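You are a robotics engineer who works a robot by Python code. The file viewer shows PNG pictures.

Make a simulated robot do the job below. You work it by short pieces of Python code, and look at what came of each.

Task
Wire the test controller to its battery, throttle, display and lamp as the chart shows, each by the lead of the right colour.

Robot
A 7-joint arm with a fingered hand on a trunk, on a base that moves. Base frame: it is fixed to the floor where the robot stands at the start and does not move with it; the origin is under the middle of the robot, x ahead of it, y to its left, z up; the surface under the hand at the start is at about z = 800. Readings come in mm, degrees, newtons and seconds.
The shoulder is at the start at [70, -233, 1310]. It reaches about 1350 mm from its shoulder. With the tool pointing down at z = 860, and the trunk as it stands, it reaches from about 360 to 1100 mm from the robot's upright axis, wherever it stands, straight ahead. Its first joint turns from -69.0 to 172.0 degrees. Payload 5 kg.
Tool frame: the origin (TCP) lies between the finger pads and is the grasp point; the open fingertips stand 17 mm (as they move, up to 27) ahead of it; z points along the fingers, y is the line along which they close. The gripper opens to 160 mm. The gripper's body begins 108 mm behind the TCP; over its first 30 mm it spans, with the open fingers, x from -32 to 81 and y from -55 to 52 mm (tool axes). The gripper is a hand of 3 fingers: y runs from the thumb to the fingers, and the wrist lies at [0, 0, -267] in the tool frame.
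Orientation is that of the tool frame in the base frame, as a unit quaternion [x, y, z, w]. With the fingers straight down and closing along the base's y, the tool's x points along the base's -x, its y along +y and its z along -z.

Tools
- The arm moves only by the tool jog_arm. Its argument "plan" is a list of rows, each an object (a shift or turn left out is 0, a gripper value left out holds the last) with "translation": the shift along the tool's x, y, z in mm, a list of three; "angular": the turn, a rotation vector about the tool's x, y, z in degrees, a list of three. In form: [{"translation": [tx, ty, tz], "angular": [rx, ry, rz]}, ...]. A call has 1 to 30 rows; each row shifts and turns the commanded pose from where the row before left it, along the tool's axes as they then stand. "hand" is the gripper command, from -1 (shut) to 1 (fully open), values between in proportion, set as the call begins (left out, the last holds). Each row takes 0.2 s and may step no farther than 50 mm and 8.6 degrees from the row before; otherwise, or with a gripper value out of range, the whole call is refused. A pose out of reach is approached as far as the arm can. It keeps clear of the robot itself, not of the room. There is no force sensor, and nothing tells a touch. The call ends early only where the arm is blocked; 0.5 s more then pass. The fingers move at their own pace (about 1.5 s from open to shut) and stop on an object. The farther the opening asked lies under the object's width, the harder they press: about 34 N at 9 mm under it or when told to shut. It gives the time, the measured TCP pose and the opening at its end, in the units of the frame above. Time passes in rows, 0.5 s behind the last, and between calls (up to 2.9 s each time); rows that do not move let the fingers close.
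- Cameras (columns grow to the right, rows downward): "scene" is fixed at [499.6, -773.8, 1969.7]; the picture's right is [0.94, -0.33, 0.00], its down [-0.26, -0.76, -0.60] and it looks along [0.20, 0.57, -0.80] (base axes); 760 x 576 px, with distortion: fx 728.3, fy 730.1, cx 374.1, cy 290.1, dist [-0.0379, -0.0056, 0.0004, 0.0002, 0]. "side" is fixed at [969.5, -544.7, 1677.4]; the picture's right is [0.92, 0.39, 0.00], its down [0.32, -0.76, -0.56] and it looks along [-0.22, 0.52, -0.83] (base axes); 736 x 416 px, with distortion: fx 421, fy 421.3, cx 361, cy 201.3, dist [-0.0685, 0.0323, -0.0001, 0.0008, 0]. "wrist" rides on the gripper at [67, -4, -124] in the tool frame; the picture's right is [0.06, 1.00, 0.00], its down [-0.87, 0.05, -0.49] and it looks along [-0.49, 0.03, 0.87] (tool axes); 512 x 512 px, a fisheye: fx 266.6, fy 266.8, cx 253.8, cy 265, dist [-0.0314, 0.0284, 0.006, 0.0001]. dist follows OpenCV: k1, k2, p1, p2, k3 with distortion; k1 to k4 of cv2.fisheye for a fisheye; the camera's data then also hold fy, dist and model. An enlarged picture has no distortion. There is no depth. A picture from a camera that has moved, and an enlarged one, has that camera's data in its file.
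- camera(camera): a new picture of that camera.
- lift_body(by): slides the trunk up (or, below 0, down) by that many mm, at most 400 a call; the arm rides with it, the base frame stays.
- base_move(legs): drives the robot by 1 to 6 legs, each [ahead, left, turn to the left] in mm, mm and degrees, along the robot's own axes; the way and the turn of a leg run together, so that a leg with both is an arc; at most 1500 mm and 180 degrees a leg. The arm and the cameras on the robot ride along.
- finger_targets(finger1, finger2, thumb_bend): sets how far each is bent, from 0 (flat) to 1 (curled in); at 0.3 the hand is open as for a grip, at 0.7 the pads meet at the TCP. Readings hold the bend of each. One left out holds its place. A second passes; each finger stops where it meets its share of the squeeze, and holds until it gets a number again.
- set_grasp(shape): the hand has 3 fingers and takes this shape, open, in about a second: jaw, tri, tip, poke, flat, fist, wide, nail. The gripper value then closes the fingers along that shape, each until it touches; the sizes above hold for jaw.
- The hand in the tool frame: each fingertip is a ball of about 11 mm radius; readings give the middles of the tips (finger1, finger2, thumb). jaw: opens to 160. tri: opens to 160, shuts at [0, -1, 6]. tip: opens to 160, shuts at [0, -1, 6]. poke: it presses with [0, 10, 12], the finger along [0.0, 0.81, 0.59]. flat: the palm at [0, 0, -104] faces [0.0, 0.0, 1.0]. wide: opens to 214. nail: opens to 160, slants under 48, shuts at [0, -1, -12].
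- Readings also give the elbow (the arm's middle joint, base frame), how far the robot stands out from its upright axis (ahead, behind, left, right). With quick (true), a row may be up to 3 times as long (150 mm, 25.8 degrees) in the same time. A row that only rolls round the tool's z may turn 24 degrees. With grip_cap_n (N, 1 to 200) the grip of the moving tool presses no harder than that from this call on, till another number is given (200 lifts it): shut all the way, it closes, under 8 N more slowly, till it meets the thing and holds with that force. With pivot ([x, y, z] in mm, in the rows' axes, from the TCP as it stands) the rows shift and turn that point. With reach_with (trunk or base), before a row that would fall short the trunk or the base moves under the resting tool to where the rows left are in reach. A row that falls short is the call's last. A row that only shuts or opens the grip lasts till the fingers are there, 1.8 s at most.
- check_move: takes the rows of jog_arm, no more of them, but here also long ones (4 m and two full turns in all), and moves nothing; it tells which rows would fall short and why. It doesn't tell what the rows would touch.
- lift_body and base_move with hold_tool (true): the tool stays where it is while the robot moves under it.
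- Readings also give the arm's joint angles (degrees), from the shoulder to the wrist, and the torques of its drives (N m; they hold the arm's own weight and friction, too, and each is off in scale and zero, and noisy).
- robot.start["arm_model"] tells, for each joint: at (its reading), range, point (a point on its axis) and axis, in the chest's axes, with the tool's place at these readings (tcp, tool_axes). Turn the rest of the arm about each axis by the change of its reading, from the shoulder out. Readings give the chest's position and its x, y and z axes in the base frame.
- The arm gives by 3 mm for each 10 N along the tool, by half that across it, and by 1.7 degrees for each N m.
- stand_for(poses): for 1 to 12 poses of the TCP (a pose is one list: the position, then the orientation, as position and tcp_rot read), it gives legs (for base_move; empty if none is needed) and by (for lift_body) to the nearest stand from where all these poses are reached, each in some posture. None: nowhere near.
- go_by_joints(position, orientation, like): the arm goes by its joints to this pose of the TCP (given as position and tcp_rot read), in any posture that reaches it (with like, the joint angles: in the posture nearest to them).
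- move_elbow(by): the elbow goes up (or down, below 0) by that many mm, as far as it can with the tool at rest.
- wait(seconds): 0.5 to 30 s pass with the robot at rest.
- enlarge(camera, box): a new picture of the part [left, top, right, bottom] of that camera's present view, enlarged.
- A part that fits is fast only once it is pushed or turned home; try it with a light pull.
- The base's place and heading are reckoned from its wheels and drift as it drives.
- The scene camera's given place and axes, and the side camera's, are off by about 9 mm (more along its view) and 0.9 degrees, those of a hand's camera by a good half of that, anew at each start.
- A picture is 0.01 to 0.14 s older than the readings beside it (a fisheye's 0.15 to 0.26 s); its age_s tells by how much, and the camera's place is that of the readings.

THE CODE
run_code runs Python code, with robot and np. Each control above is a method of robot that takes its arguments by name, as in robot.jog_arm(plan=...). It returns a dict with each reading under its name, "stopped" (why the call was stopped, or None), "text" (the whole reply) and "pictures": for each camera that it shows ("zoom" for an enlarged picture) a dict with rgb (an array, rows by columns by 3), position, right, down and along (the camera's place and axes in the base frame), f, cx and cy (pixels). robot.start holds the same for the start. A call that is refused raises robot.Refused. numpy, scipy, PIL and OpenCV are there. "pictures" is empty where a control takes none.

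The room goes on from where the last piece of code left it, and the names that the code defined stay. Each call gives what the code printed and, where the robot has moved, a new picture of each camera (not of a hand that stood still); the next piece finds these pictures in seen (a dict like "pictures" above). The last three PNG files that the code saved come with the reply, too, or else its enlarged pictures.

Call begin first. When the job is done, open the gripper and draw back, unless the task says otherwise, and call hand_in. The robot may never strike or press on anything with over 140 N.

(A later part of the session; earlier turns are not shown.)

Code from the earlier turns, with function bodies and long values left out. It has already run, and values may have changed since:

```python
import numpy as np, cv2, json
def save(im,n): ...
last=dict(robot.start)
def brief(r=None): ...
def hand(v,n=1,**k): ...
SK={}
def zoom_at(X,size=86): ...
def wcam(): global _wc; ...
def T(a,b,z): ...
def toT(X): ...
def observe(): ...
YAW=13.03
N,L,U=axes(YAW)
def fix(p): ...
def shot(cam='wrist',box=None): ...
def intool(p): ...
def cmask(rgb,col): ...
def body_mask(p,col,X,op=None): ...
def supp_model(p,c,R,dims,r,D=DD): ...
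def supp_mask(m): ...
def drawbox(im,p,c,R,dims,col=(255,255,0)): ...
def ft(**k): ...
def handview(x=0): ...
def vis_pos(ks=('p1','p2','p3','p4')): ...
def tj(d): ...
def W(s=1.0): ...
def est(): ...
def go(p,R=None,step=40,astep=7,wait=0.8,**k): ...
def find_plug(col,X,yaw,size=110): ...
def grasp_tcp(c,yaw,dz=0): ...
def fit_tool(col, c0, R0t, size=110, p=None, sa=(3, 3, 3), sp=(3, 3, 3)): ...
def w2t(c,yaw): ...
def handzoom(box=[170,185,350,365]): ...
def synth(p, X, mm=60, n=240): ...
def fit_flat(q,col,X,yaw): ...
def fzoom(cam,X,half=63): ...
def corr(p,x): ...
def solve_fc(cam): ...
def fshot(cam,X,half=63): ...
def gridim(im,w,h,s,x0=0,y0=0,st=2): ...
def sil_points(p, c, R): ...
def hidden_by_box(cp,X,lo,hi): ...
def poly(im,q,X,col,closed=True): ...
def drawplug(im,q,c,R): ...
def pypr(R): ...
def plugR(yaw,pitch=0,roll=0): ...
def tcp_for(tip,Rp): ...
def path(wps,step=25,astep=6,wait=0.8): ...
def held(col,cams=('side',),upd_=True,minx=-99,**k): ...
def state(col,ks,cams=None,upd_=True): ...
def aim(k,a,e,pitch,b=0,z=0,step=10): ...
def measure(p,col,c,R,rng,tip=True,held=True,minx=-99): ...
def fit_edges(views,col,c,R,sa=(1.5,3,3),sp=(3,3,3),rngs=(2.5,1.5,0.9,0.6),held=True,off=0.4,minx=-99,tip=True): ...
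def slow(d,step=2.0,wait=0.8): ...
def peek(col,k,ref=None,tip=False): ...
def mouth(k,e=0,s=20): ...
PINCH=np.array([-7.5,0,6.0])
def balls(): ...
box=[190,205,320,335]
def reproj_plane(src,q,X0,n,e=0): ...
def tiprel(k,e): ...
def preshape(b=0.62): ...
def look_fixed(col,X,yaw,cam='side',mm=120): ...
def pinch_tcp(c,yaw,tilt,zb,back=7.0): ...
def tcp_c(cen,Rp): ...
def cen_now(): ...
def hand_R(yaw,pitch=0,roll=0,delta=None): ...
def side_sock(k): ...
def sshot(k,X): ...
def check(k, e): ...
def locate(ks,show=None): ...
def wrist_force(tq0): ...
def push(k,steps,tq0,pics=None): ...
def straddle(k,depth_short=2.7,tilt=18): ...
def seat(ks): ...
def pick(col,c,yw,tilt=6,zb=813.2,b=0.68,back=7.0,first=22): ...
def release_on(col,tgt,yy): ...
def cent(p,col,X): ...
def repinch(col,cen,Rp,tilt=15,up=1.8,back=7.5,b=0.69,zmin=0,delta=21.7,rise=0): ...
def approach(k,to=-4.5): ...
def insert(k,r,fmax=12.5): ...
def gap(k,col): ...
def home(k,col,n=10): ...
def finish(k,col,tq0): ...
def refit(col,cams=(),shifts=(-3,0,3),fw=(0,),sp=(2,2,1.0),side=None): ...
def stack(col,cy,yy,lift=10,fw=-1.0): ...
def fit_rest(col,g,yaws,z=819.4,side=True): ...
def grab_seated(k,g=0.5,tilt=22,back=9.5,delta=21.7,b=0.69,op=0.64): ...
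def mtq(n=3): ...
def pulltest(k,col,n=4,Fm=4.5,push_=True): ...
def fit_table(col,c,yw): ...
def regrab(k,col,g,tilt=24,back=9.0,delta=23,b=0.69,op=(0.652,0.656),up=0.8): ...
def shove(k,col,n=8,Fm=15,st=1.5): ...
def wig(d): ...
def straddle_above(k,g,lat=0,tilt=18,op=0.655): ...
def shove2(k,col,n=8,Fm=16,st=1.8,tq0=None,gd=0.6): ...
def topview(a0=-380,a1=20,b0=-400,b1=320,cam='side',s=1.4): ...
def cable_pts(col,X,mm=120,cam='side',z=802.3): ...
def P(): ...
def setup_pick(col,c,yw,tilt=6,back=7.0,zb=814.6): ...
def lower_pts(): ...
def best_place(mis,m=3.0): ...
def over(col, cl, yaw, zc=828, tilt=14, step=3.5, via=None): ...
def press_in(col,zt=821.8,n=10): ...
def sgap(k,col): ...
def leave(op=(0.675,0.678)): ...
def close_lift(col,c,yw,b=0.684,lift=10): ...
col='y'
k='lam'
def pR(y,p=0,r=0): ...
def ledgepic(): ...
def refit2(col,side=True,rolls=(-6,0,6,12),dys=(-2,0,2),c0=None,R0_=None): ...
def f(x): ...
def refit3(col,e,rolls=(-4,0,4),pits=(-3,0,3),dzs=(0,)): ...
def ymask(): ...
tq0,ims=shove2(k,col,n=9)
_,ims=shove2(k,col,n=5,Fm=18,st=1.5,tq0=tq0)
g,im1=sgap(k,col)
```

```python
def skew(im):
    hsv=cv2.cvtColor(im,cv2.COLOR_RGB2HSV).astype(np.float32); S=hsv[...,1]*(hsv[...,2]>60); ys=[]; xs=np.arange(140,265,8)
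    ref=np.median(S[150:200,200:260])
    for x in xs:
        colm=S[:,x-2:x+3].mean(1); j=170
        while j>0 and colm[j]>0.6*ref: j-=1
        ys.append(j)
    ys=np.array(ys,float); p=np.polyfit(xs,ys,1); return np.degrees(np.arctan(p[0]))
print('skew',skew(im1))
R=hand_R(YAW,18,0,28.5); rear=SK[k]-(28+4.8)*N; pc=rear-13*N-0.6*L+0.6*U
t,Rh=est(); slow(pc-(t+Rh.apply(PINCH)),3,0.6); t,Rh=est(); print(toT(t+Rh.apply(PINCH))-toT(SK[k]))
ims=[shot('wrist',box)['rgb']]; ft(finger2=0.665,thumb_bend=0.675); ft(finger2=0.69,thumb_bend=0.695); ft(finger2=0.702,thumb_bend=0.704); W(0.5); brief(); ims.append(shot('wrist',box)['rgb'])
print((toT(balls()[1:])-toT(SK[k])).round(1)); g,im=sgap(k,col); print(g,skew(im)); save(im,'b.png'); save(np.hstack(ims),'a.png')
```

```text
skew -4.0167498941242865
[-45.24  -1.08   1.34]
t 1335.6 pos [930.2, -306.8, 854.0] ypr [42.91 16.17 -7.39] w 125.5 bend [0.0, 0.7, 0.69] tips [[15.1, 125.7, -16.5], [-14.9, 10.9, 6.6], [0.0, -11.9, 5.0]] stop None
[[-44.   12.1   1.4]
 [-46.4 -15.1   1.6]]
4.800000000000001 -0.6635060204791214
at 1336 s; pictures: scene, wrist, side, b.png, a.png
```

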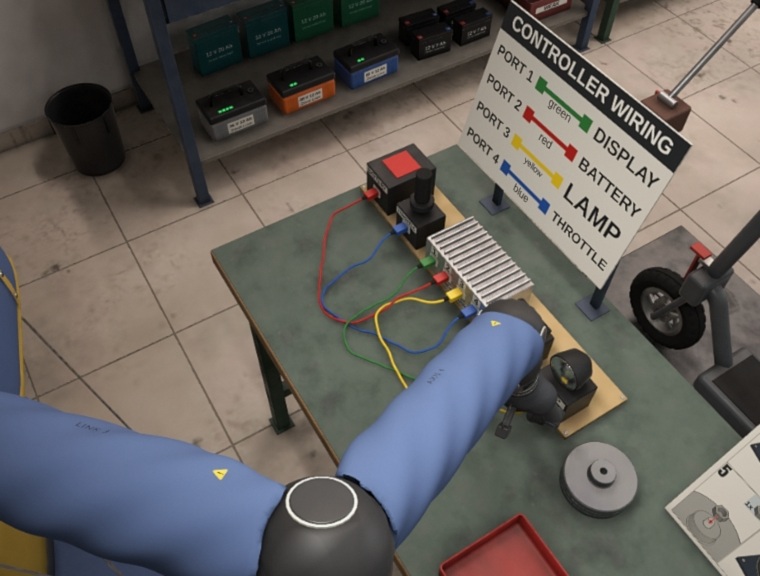

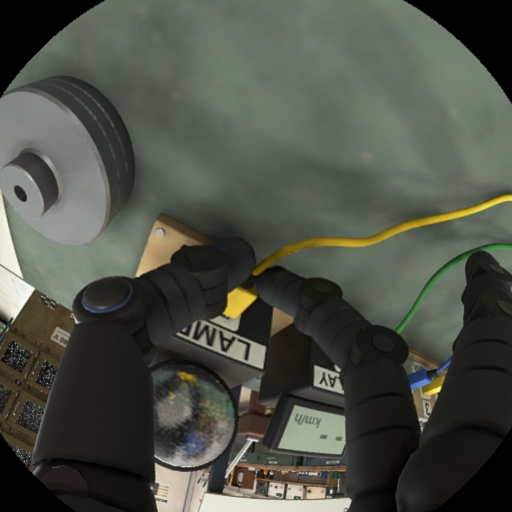

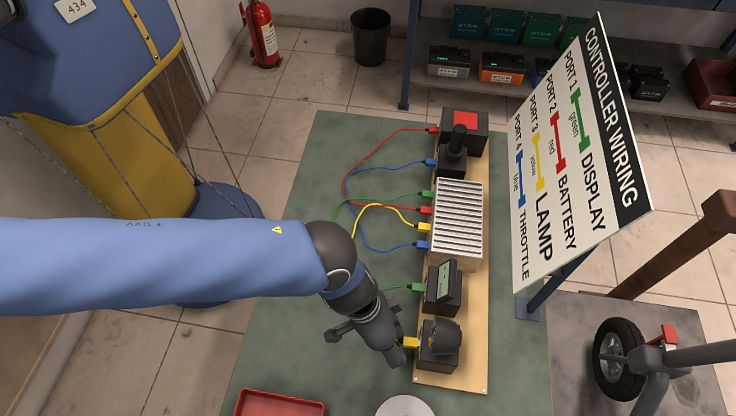

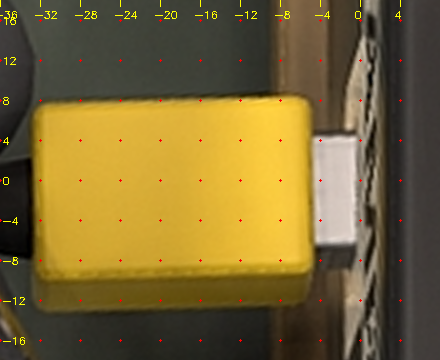

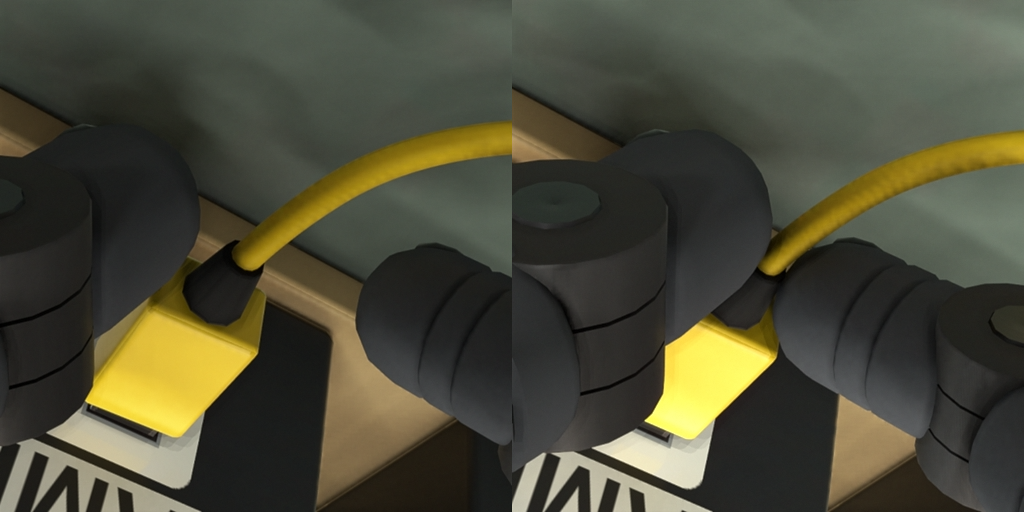

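```python
def shove3(k,n=8,Fm=18,st=1.6,tq0=None,gd=0.5):
    tq0=mtq(2) if tq0 is None else tq0; ims=[]; g,im=sgap(k,None); sk=skew(im); Fp=0; gp=g
    for i in range(n):
        lat=-np.clip(0.3*(sk-np.clip(sk,-0.8,0.8)),-0.8,0.8)
        slow(st*N+lat*L,2,0.6); tq=np.array(last['joint torques']); F=np.hypot(*(tq[4:6]-tq0[4:6]))/0.27; g,im=sgap(k,None); sk=skew(im); B=toT(balls()[1:])-toT(SK[k])
        print('push',i,'lat %.1f F %.1f gap %.2f skew %.1f'%(lat,F,g,sk),B.round(1).tolist(),(tq-tq0).round(2)[4:]); ims.append(im)
        if F>Fm or (g<gd and F>10): break
        if B[0,1]-B[1,1]>34.5 or B[:,0].max()+28+g>-3.5: print('slip?'); break
    return tq0,ims
tq0,ims=shove3(k); save(np.hstack(ims[-3:]),'a.png'); save(shot('wrist',box)['rgb'],'b.png')
```

```text
push 0 lat -0.0 F 1.5 gap 4.80 skew -1.4 [[-43.0, 12.8, 2.2], [-44.8, -15.6, 1.6]] [ 0.07 -0.4   0.15]
push 1 lat 0.2 F 4.4 gap 4.90 skew -0.4 [[-42.3, 13.1, 2.6], [-42.7, -16.1, 0.1]] [ 1.07 -0.53  0.1 ]
push 2 lat -0.0 F 4.7 gap 4.50 skew 1.6 [[-41.0, 14.3, 1.9], [-41.7, -15.9, 0.1]] [ 1.19 -0.43  0.15]
push 3 lat -0.2 F 6.5 gap 4.30 skew 2.2 [[-41.0, 15.5, 1.9], [-39.3, -16.1, -0.4]] [ 1.54 -0.83  0.29]
push 4 lat -0.4 F 10.5 gap 4.20 skew 1.2 [[-41.2, 13.8, 0.8], [-43.1, -13.0, 0.4]] [ 2.41 -1.49  0.34]
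push 5 lat -0.1 F 11.1 gap 1.10 skew -0.5 [[-36.6, 13.6, 0.9], [-37.3, -15.9, 2.3]] [ 2.5  -1.64  0.21]
push 6 lat -0.0 F 12.2 gap 0.10 skew 0.3 [[-35.2, 14.6, 0.7], [-32.8, -19.1, -1.4]] [ 2.76 -1.78 -0.07]
at 1346 s; pictures: scene, wrist, side, a.png, b.png
```

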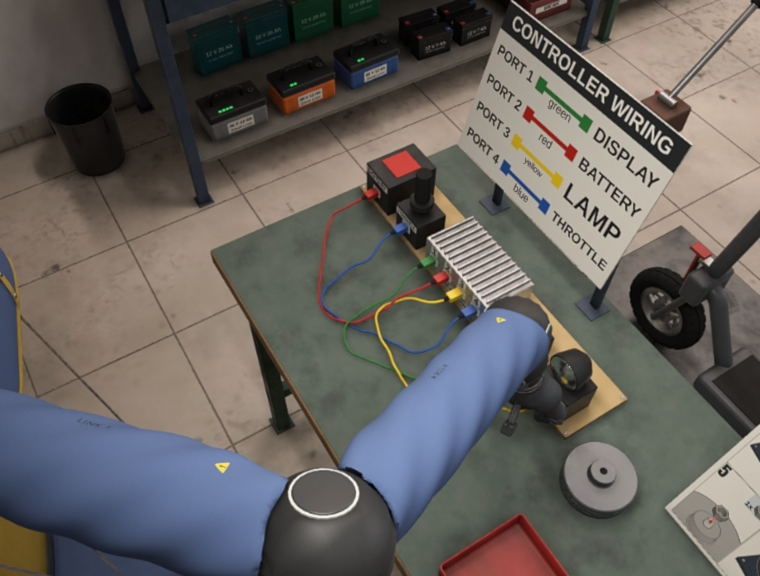

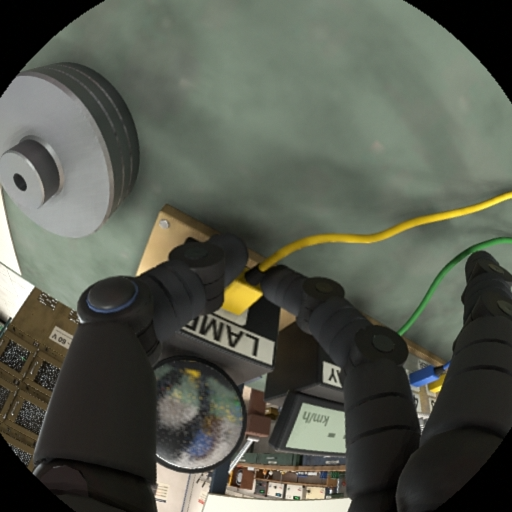

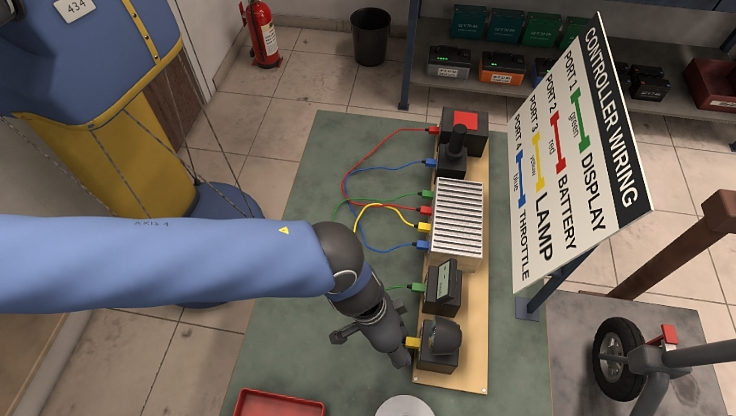

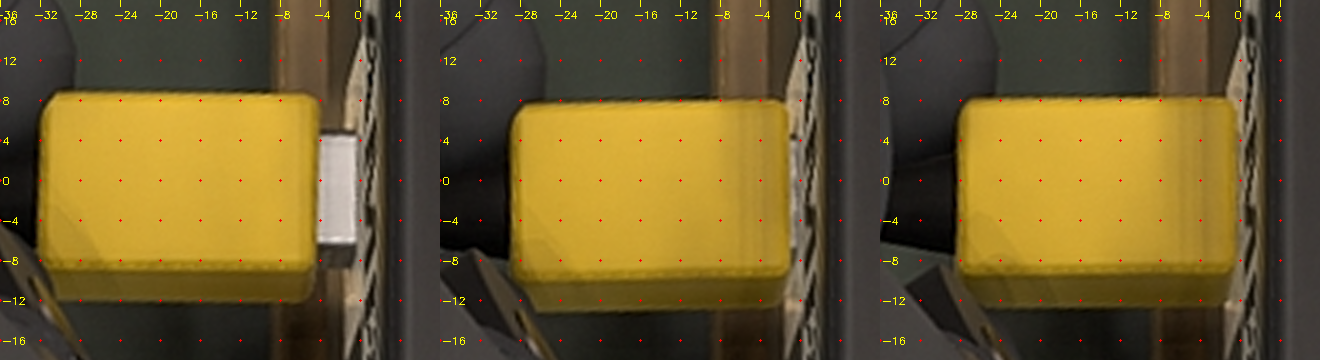

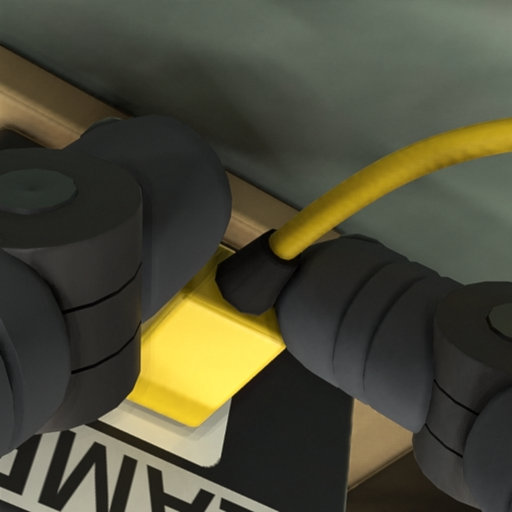

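```python
def leave2(op=(0.655,0.665)):
    slow(-3.0*N,1.5,0.5); ft(finger2=op[0],thumb_bend=op[1]); brief()
    slow(-6*N,2,0.5); slow(-3*N+26*U,4,0.5); slow(-30*N+35*U,12,0.6)
leave2()
def allgaps(ks=('bat','thr','p1','p2','p3','p4','dis','lam')):
    ims=[]
    for kk in ks:
        g,im=sgap(kk,None); print(kk,'gap %.2f skew %.1f'%(g,skew(im))); cv2.putText(im,kk,(20,340),0,1,(255,255,255),2); ims.append(im)
    while len(ims)%4: ims.append(np.zeros_like(ims[0]))
    return np.vstack([np.hstack(ims[i:i+4]) for i in range(0,len(ims),4)])
save(allgaps(),'a.png'); save(topview(),'b.png')
```

```text
t 1348.1 pos [938.9, -305.3, 853.9] ypr [42.84 16.35 -7.57] w 134.0 bend [0.0, 0.65, 0.66] tips [[15.1, 125.7, -16.5], [-15.0, 20.6, 6.4], [0.0, -20.2, 4.8]] stop None
bat gap 0.50 skew -3.3
thr gap 0.30 skew -0.1
p1 gap 0.50 skew 0.2
p2 gap 0.30 skew 0.3
p3 gap 0.30 skew 1.9
p4 gap 0.10 skew -0.2
dis gap 0.10 skew -0.6
lam gap 0.00 skew 1.2
at 1354 s; pictures: scene, wrist, side, a.png, b.png
```

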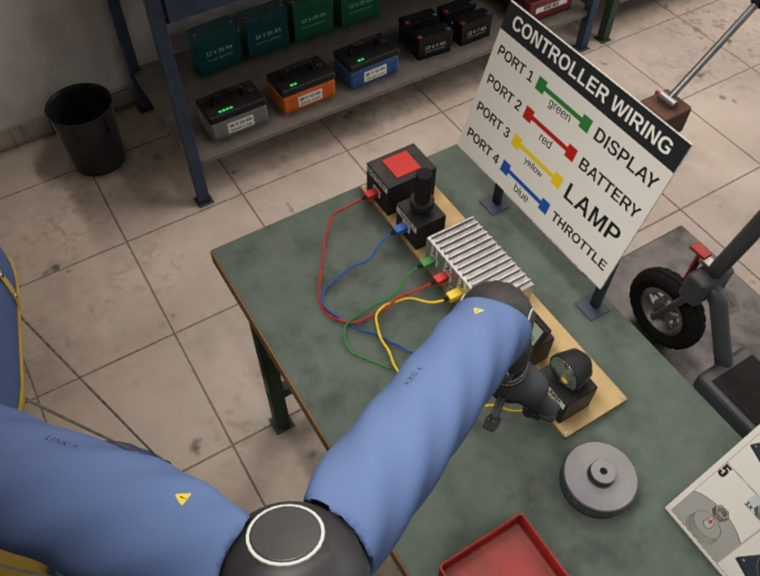

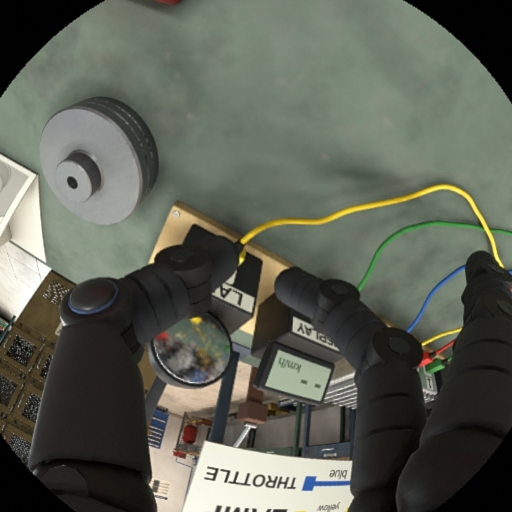

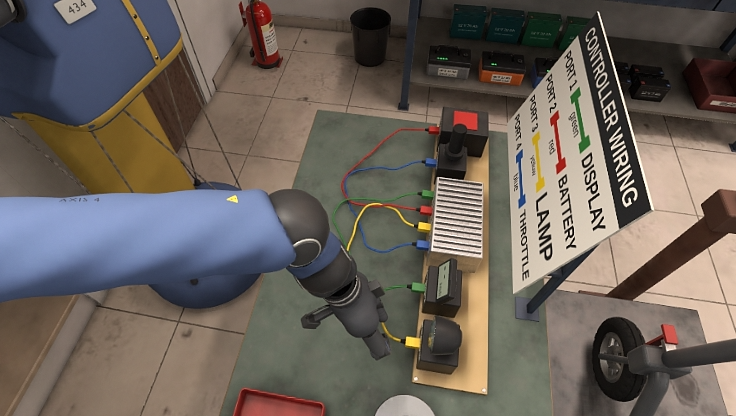

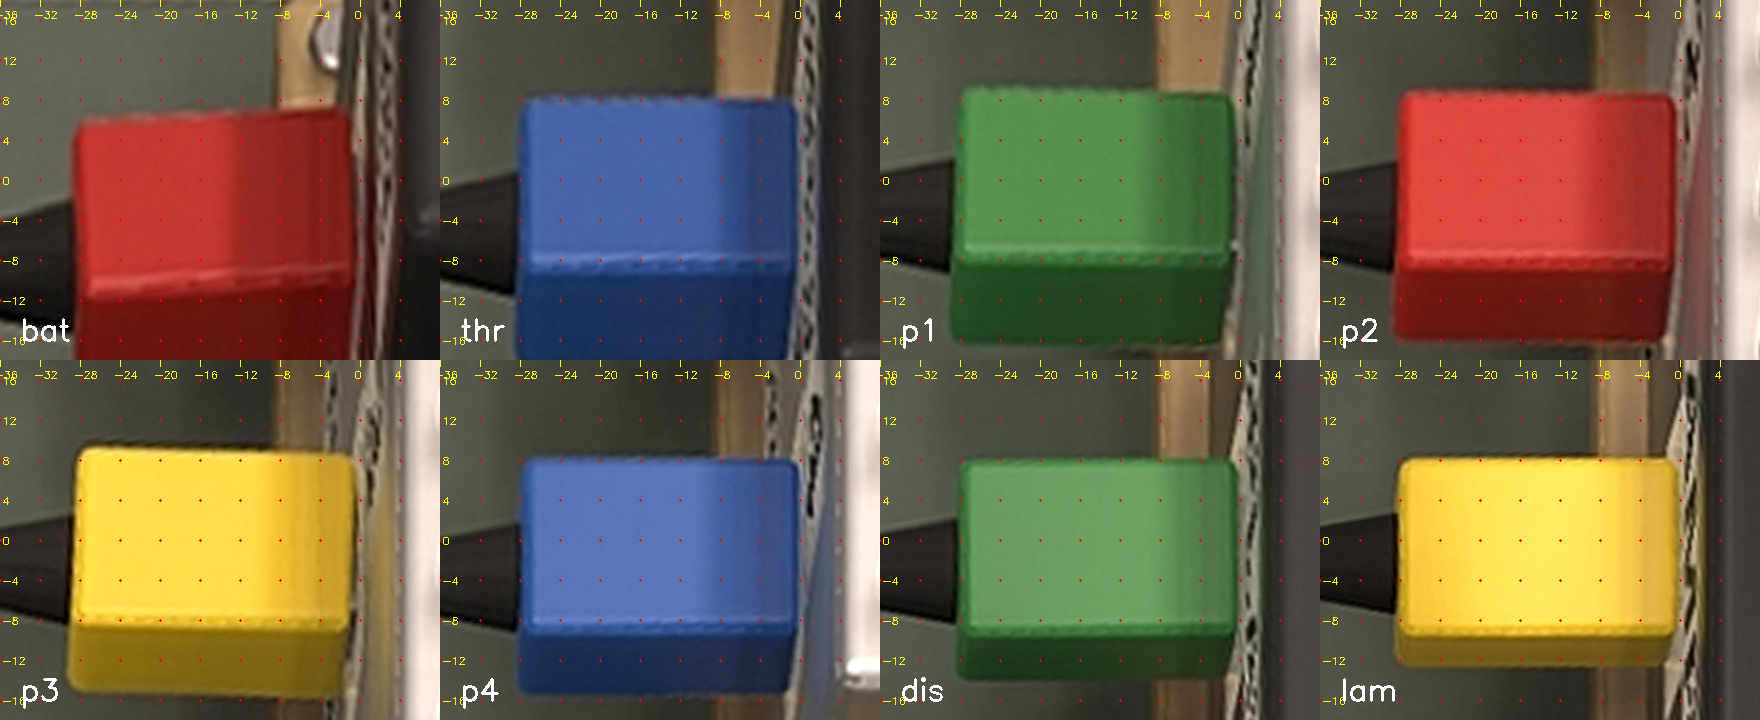

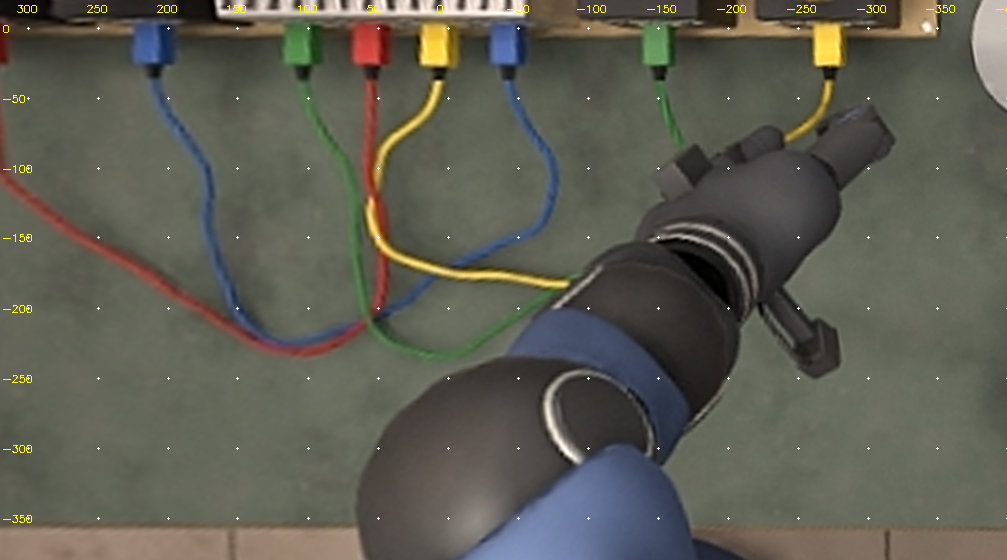

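```python
k='bat'; col='r'
R=hand_R(YAW,18,0,28.5)
wp=[(T(-115,-270,945)-R.apply(PINCH),R),(T(-115,0,945)-R.apply(PINCH),R),(T(-115,284,945)-R.apply(PINCH),R)]
path(wp,step=25,astep=5); brief()
go(T(-70,284,905)-R.apply(PINCH),R,step=12); brief(); print(toT(balls()))
```

```text
t 1360.0 pos [735.0, 232.6, 951.2] ypr [42.81 16.59 -7.29] w 134.0 bend [0.0, 0.65, 0.66] tips [[15.1, 125.7, -16.5], [-15.1, 21.0, 6.0], [0.6, -21.3, 5.4]] stop None
t 1362.3 pos [776.6, 245.0, 907.6] ypr [42.7  16.75 -7.21] w 134.0 bend [0.0, 0.65, 0.66] tips [[15.1, 125.7, -16.5], [-15.1, 21.0, 6.0], [0.6, -21.3, 5.4]] stop None
[[-153.41  384.27  904.1 ]
 [ -73.1   307.27  903.92]
 [ -66.85  262.59  905.06]]
at 1362 s; pictures: scene, wrist, side
```

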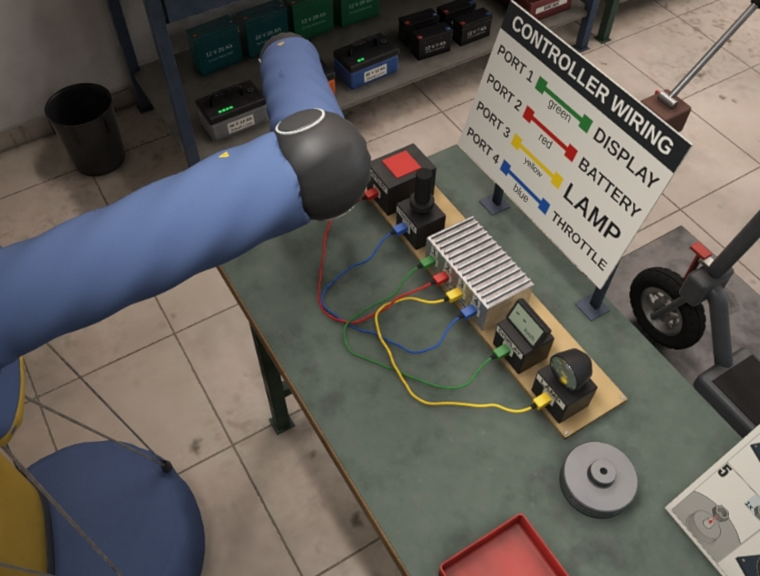

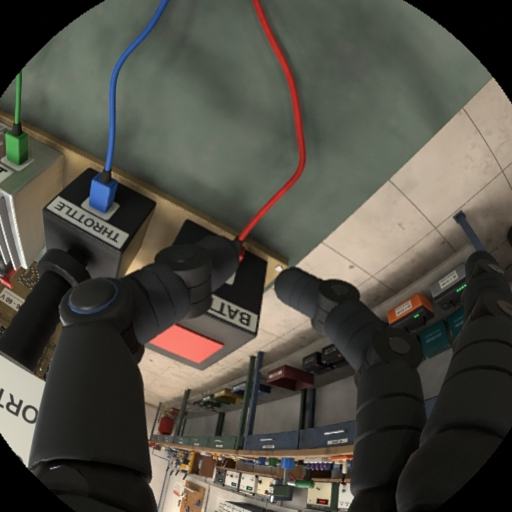

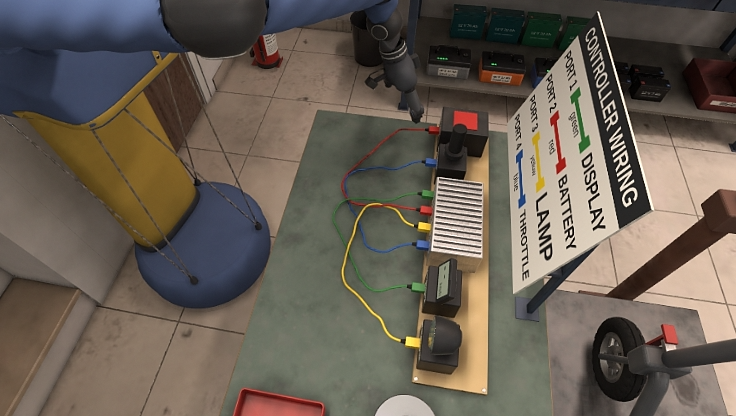

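```python
ims=straddle_above(k,0.7,lat=-1.2); g,im=sgap(k,None); print(g,skew(im)); save(np.hstack(ims),'a.png'); save(im,'b.png')
```

```text
bat BAD hole 2.18 -1.68 bezel -0.07 -0.85
t 1371.0 pos [804.0, 249.6, 853.1] ypr [42.8  16.63 -7.18] w 125.5 bend [0.0, 0.69, 0.7] tips [[15.1, 125.7, -16.5], [-15.3, 12.9, 5.8], [-0.5, -11.8, 4.7]] stop None
balls [[-41.1, 13.1, 1.2], [-42.4, -15.6, 0.9]]
0.5 -4.456690493820357
at 1371 s; pictures: scene, wrist, side, a.png, b.png
```

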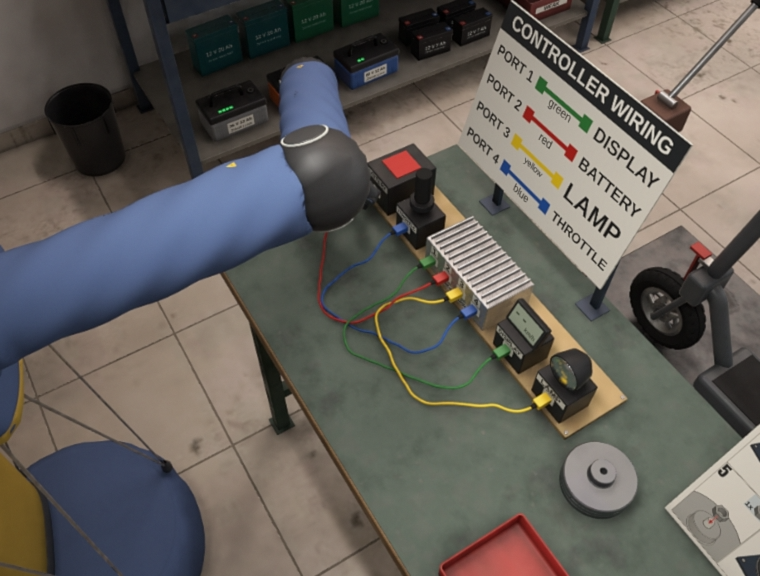

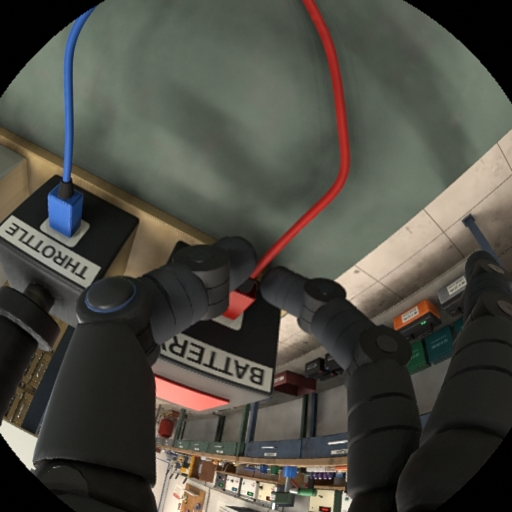

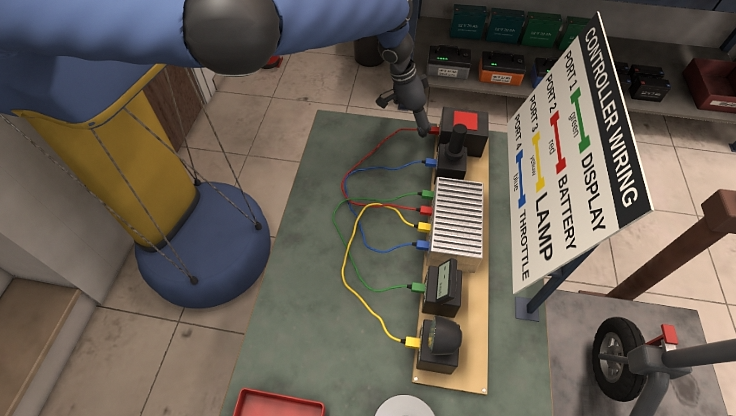

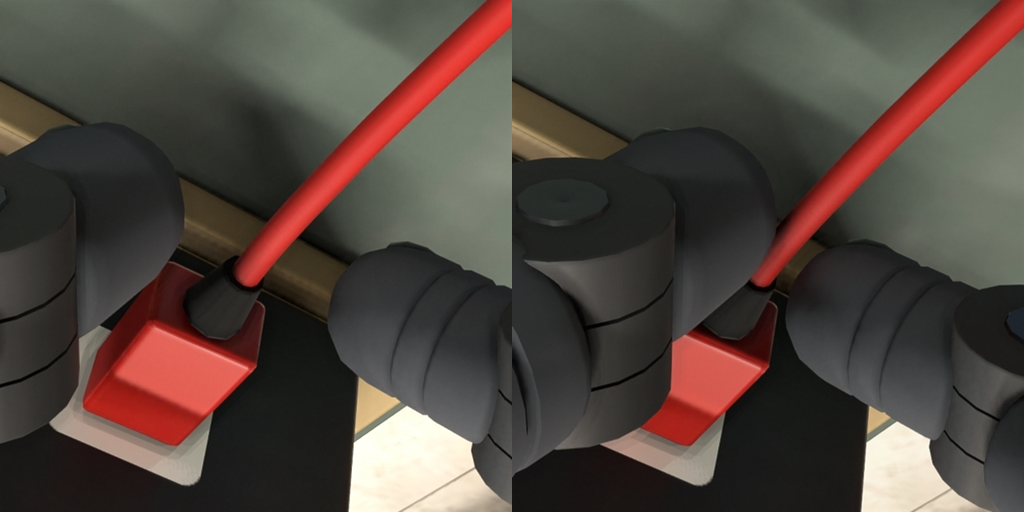

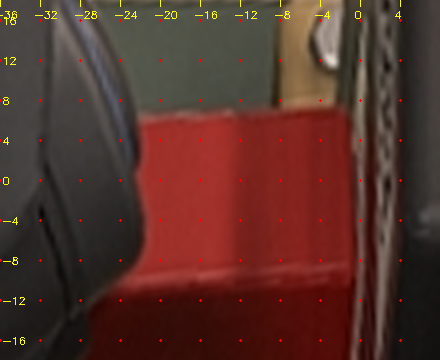

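```python
ft(finger2=0.702,thumb_bend=0.702); slow(2.0*N-0.3*L,2,0.5); tq0=mtq(2); ims=[]
for i in range(6):
    slow(1.6*N,2,0.6); tq=np.array(last['joint torques']); F=np.hypot(*(tq[4:6]-tq0[4:6]))/0.27; g,im=sgap(k,None); B=toT(balls()[1:])-toT(SK[k]); ims.append(im)
    print(i,'F %.1f gap %.2f'%(F,g),B.round(1).tolist(),(tq-tq0).round(2)[3:])
    if F>10 or B[0,1]-B[1,1]>34 or B[:,0].max()>-32.5: break
save(np.hstack(ims[-3:]),'a.png'); save(shot('wrist',box)['rgb'],'b.png')
```

```text
0 F 0.9 gap 0.50 [[-38.6, 11.1, 1.6], [-40.7, -15.6, 1.5]] [-0.96 -0.22  0.08  0.01]
1 F 1.6 gap 0.50 [[-36.3, 11.1, -0.3], [-39.2, -15.3, 0.7]] [-1.16 -0.21 -0.36  0.32]
2 F 2.8 gap 0.50 [[-36.3, 10.9, 0.3], [-39.2, -15.5, 1.2]] [-1.56  0.37 -0.66  0.16]
3 F 5.2 gap 0.30 [[-35.2, 12.0, 0.7], [-38.2, -15.8, 0.9]] [-2.88  0.03 -1.42  0.12]
4 F 7.0 gap 0.00 [[-34.7, 11.5, 2.0], [-37.5, -14.6, 0.9]] [-4.09  0.7  -1.76 -0.12]
5 F 10.4 gap 0.00 [[-34.3, 12.4, 1.1], [-37.1, -13.7, 0.1]] [-5.36  1.5  -2.38  0.24]
at 1381 s; pictures: scene, wrist, side, a.png, b.png
```

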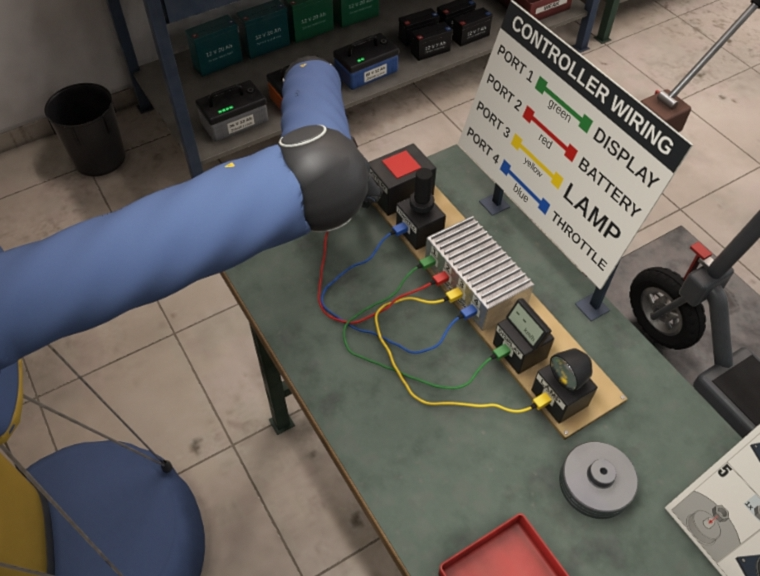

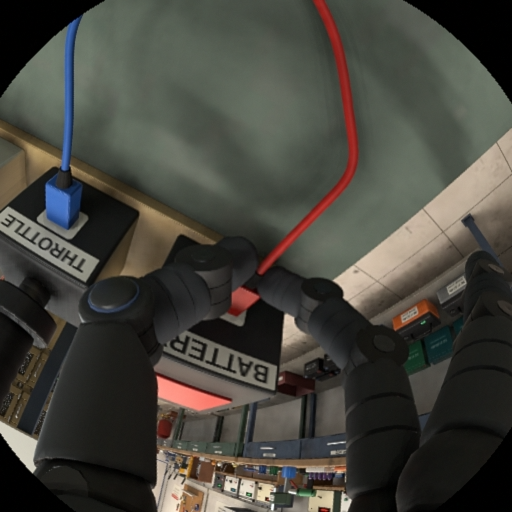

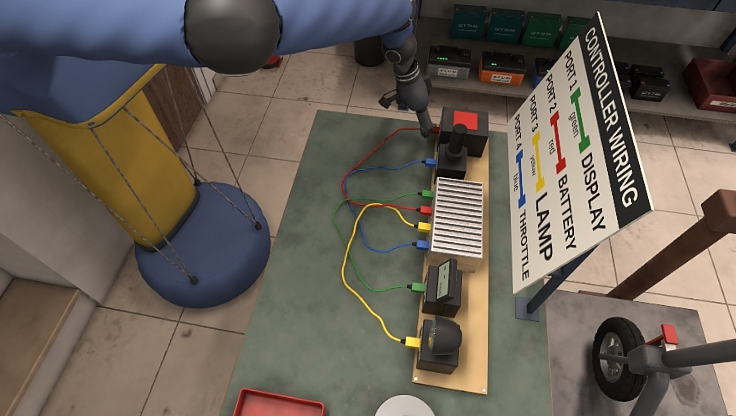

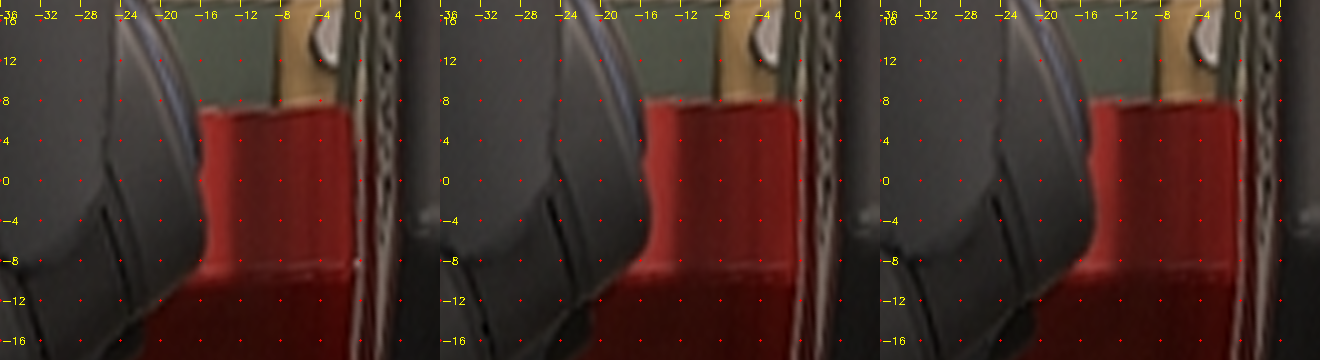

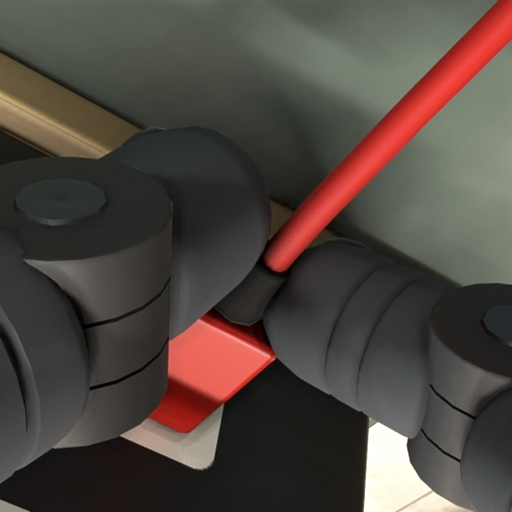

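```python
slow(-2*N,1,0.5); leave2(); save(allgaps(),'a.png')
```

```text
t 1384.1 pos [811.1, 251.7, 853.4] ypr [42.8  16.63 -7.18] w 134.0 bend [0.0, 0.65, 0.66] tips [[15.1, 125.7, -16.5], [-14.7, 20.7, 6.7], [0.5, -20.6, 5.4]] stop None
bat gap 0.00 skew 0.5
thr gap 0.30 skew -0.5
p1 gap 0.50 skew 0.4
p2 gap 0.30 skew 0.2
p3 gap 0.30 skew 1.7
p4 gap 0.10 skew -0.1
dis gap 0.00 skew -0.8
lam gap 0.00 skew -0.1
at 1390 s; pictures: scene, wrist, side, a.png
```

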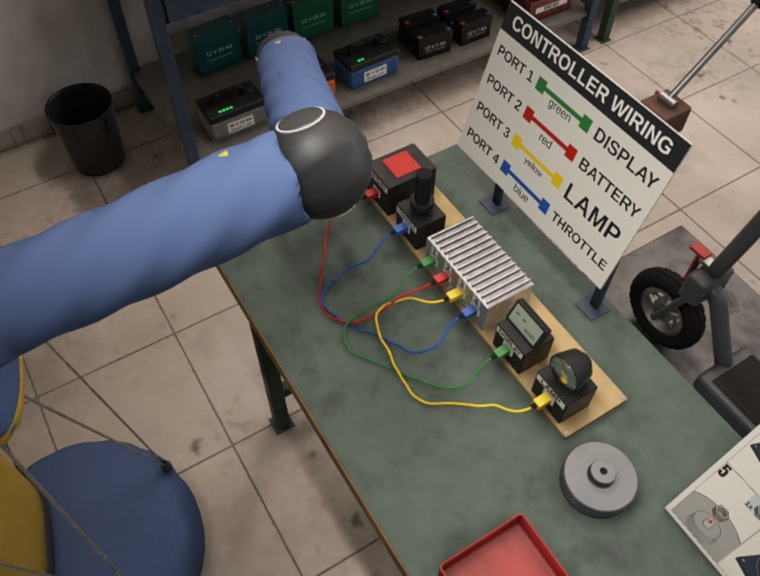

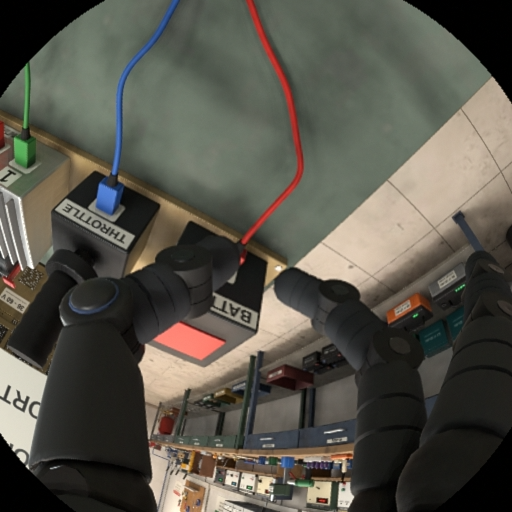

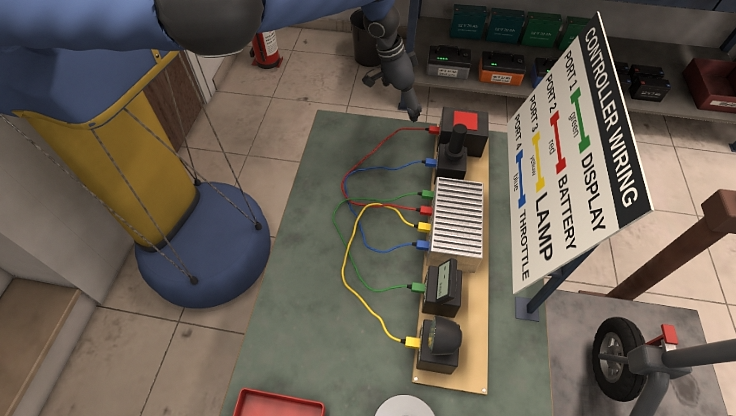

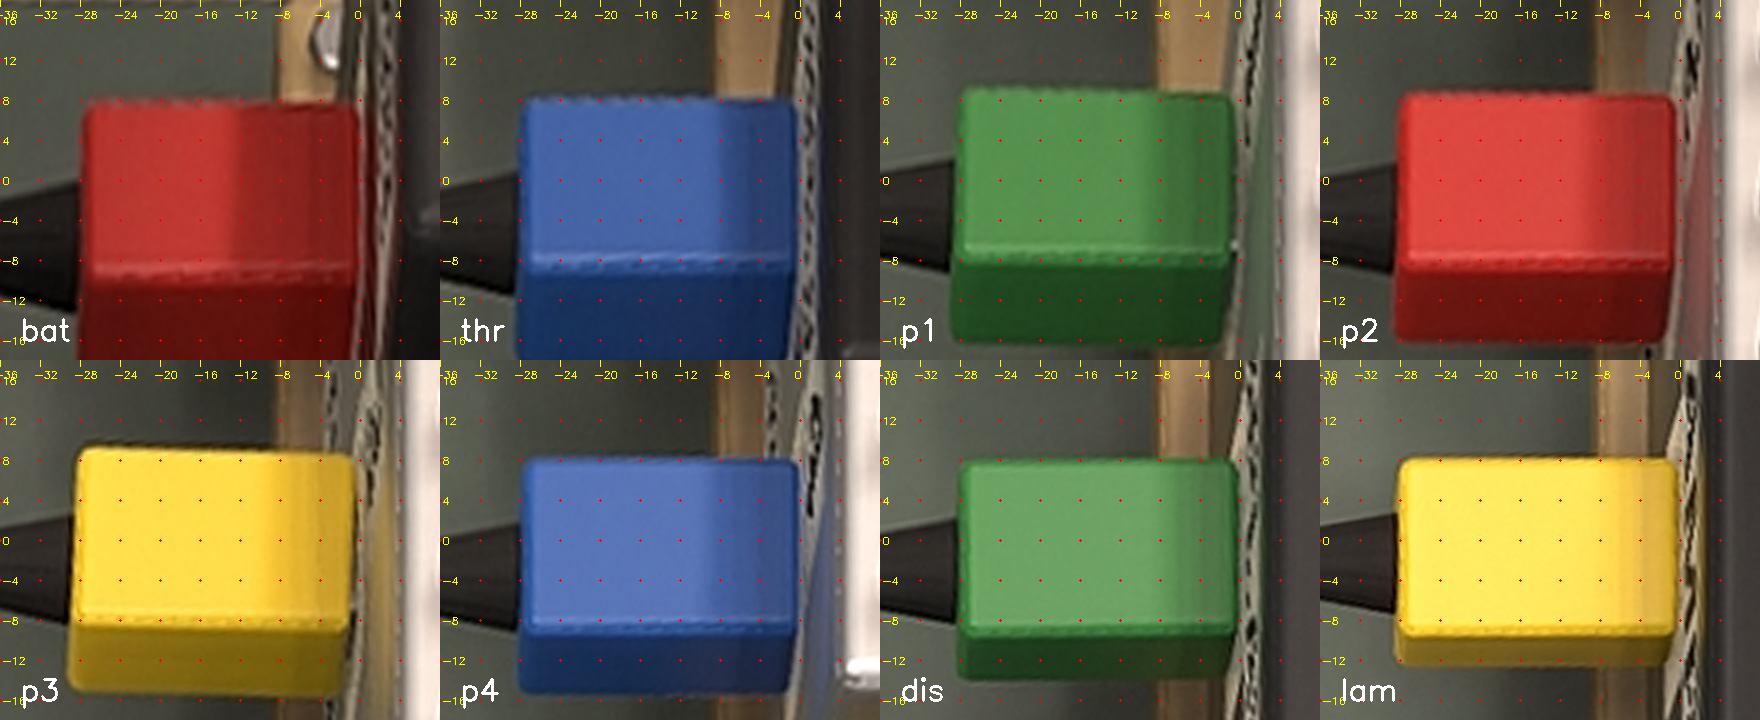

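```python
R=hand_R(YAW,25,0,10)
path([(T(-130,270,975)-est()[1].apply(PINCH),est()[1]),(T(-170,0,985)-R.apply(PINCH),R)],step=22,astep=4)
hand(1); W(1); brief()
z=zoom_at(T(0,0,855),170); save(cv2.rotate(z['rgb'],cv2.ROTATE_180),'a.png')
p=robot.enlarge(camera='scene',box=[450,0,700,300])['pictures']['zoom']['rgb']; save(p,'b.png')
```

```text
t 1396.3 pos [742.9, -52.9, 986.1] ypr [24.25 24.97 -2.69] w 159.2 bend [0.3, 0.3, 0.3] tips [[14.9, 90.0, 7.5], [-14.9, 90.5, 5.4], [0.8, -91.5, 5.2]] stop None
at 1396 s; pictures: scene, wrist, side, a.png, b.png
```

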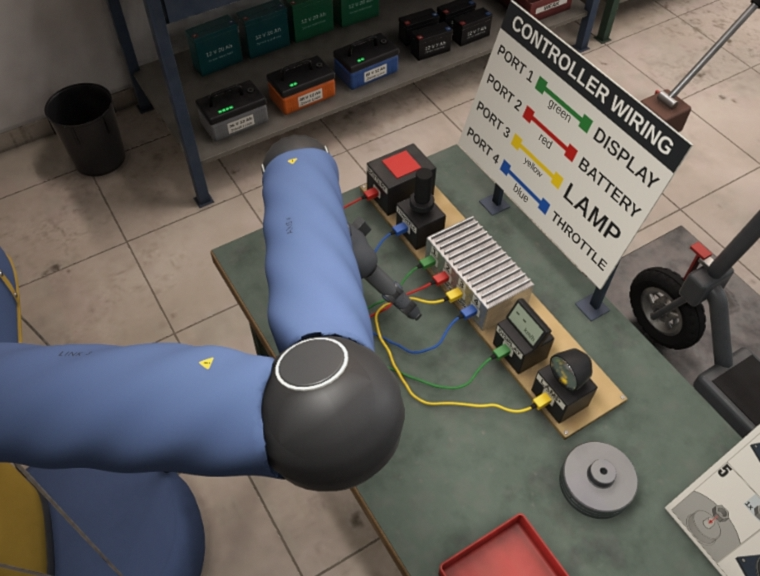

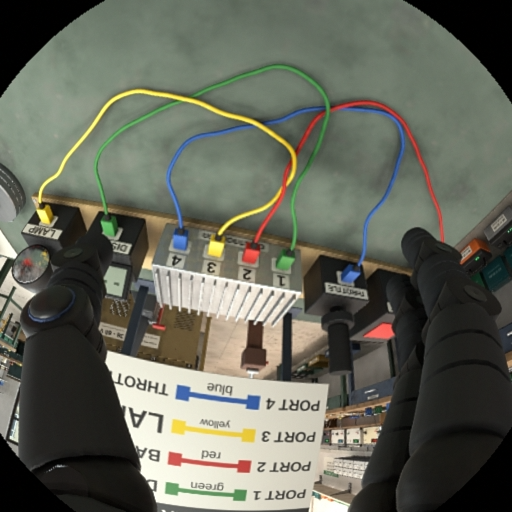

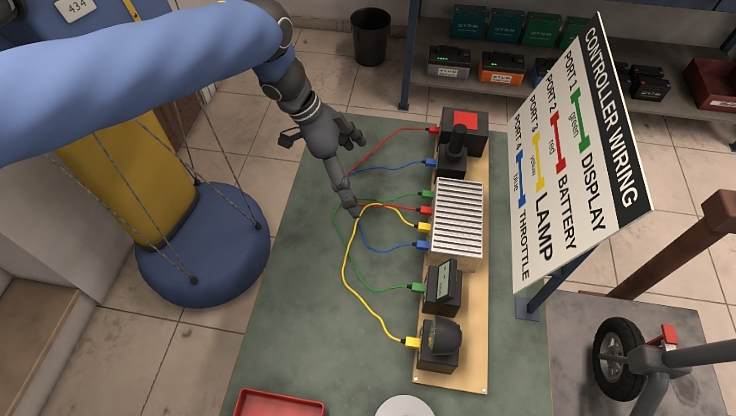

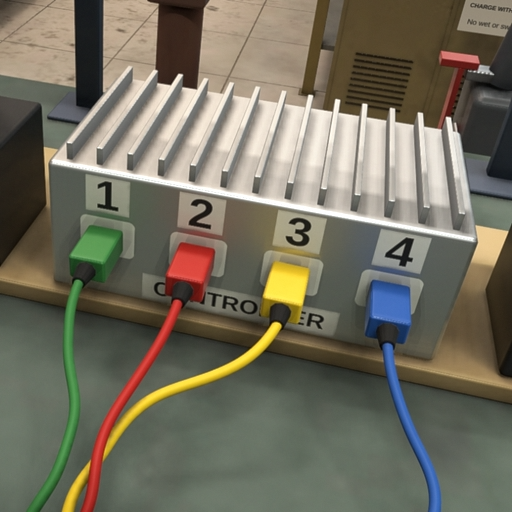

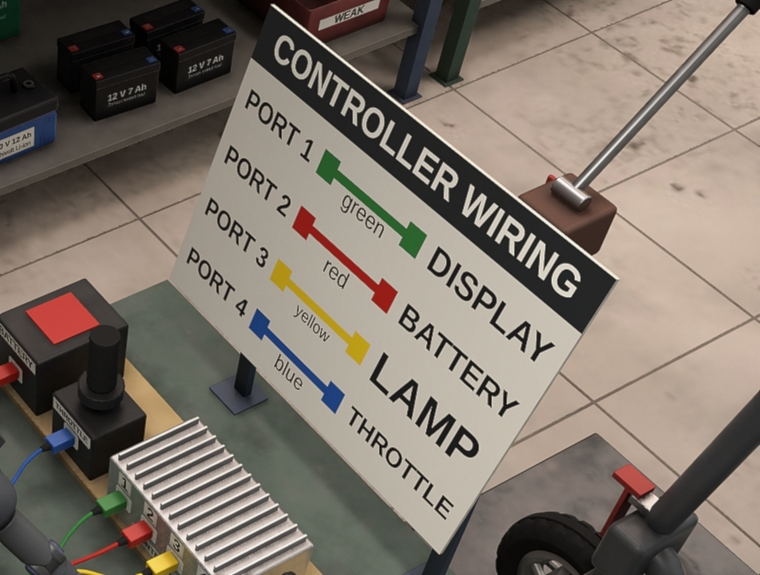

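```python
t,Rh=est(); go(t-70*N+70*U,Rh,step=15); W(10); brief()
im=allgaps()
a0=robot.start['pictures']['side']['rgb']; a1=robot.camera(camera='side')['pictures']['side']['rgb']
b0=robot.start['pictures']['scene']['rgb']; b1=robot.camera(camera='scene')['pictures']['scene']['rgb']
save(np.hstack([a0,a1]),'a.png'); save(np.hstack([b0,b1]),'b.png')
```

```text
t 1409.0 pos [676.1, -66.9, 1055.0] ypr [24.26 25.08 -2.71] w 159.2 bend [0.3, 0.3, 0.3] tips [[14.9, 90.0, 7.5], [-14.9, 90.5, 5.4], [0.8, -91.5, 5.2]] stop None
bat gap 0.00 skew 0.7
thr gap 0.30 skew -0.3
p1 gap 0.50 skew 0.5
p2 gap 0.30 skew -0.1
p3 gap 0.30 skew 1.9
p4 gap 0.10 skew 0.0
dis gap 0.10 skew -0.8
lam gap 0.00 skew -0.2
at 1409 s; pictures: scene, wrist, side, a.png, b.png
```

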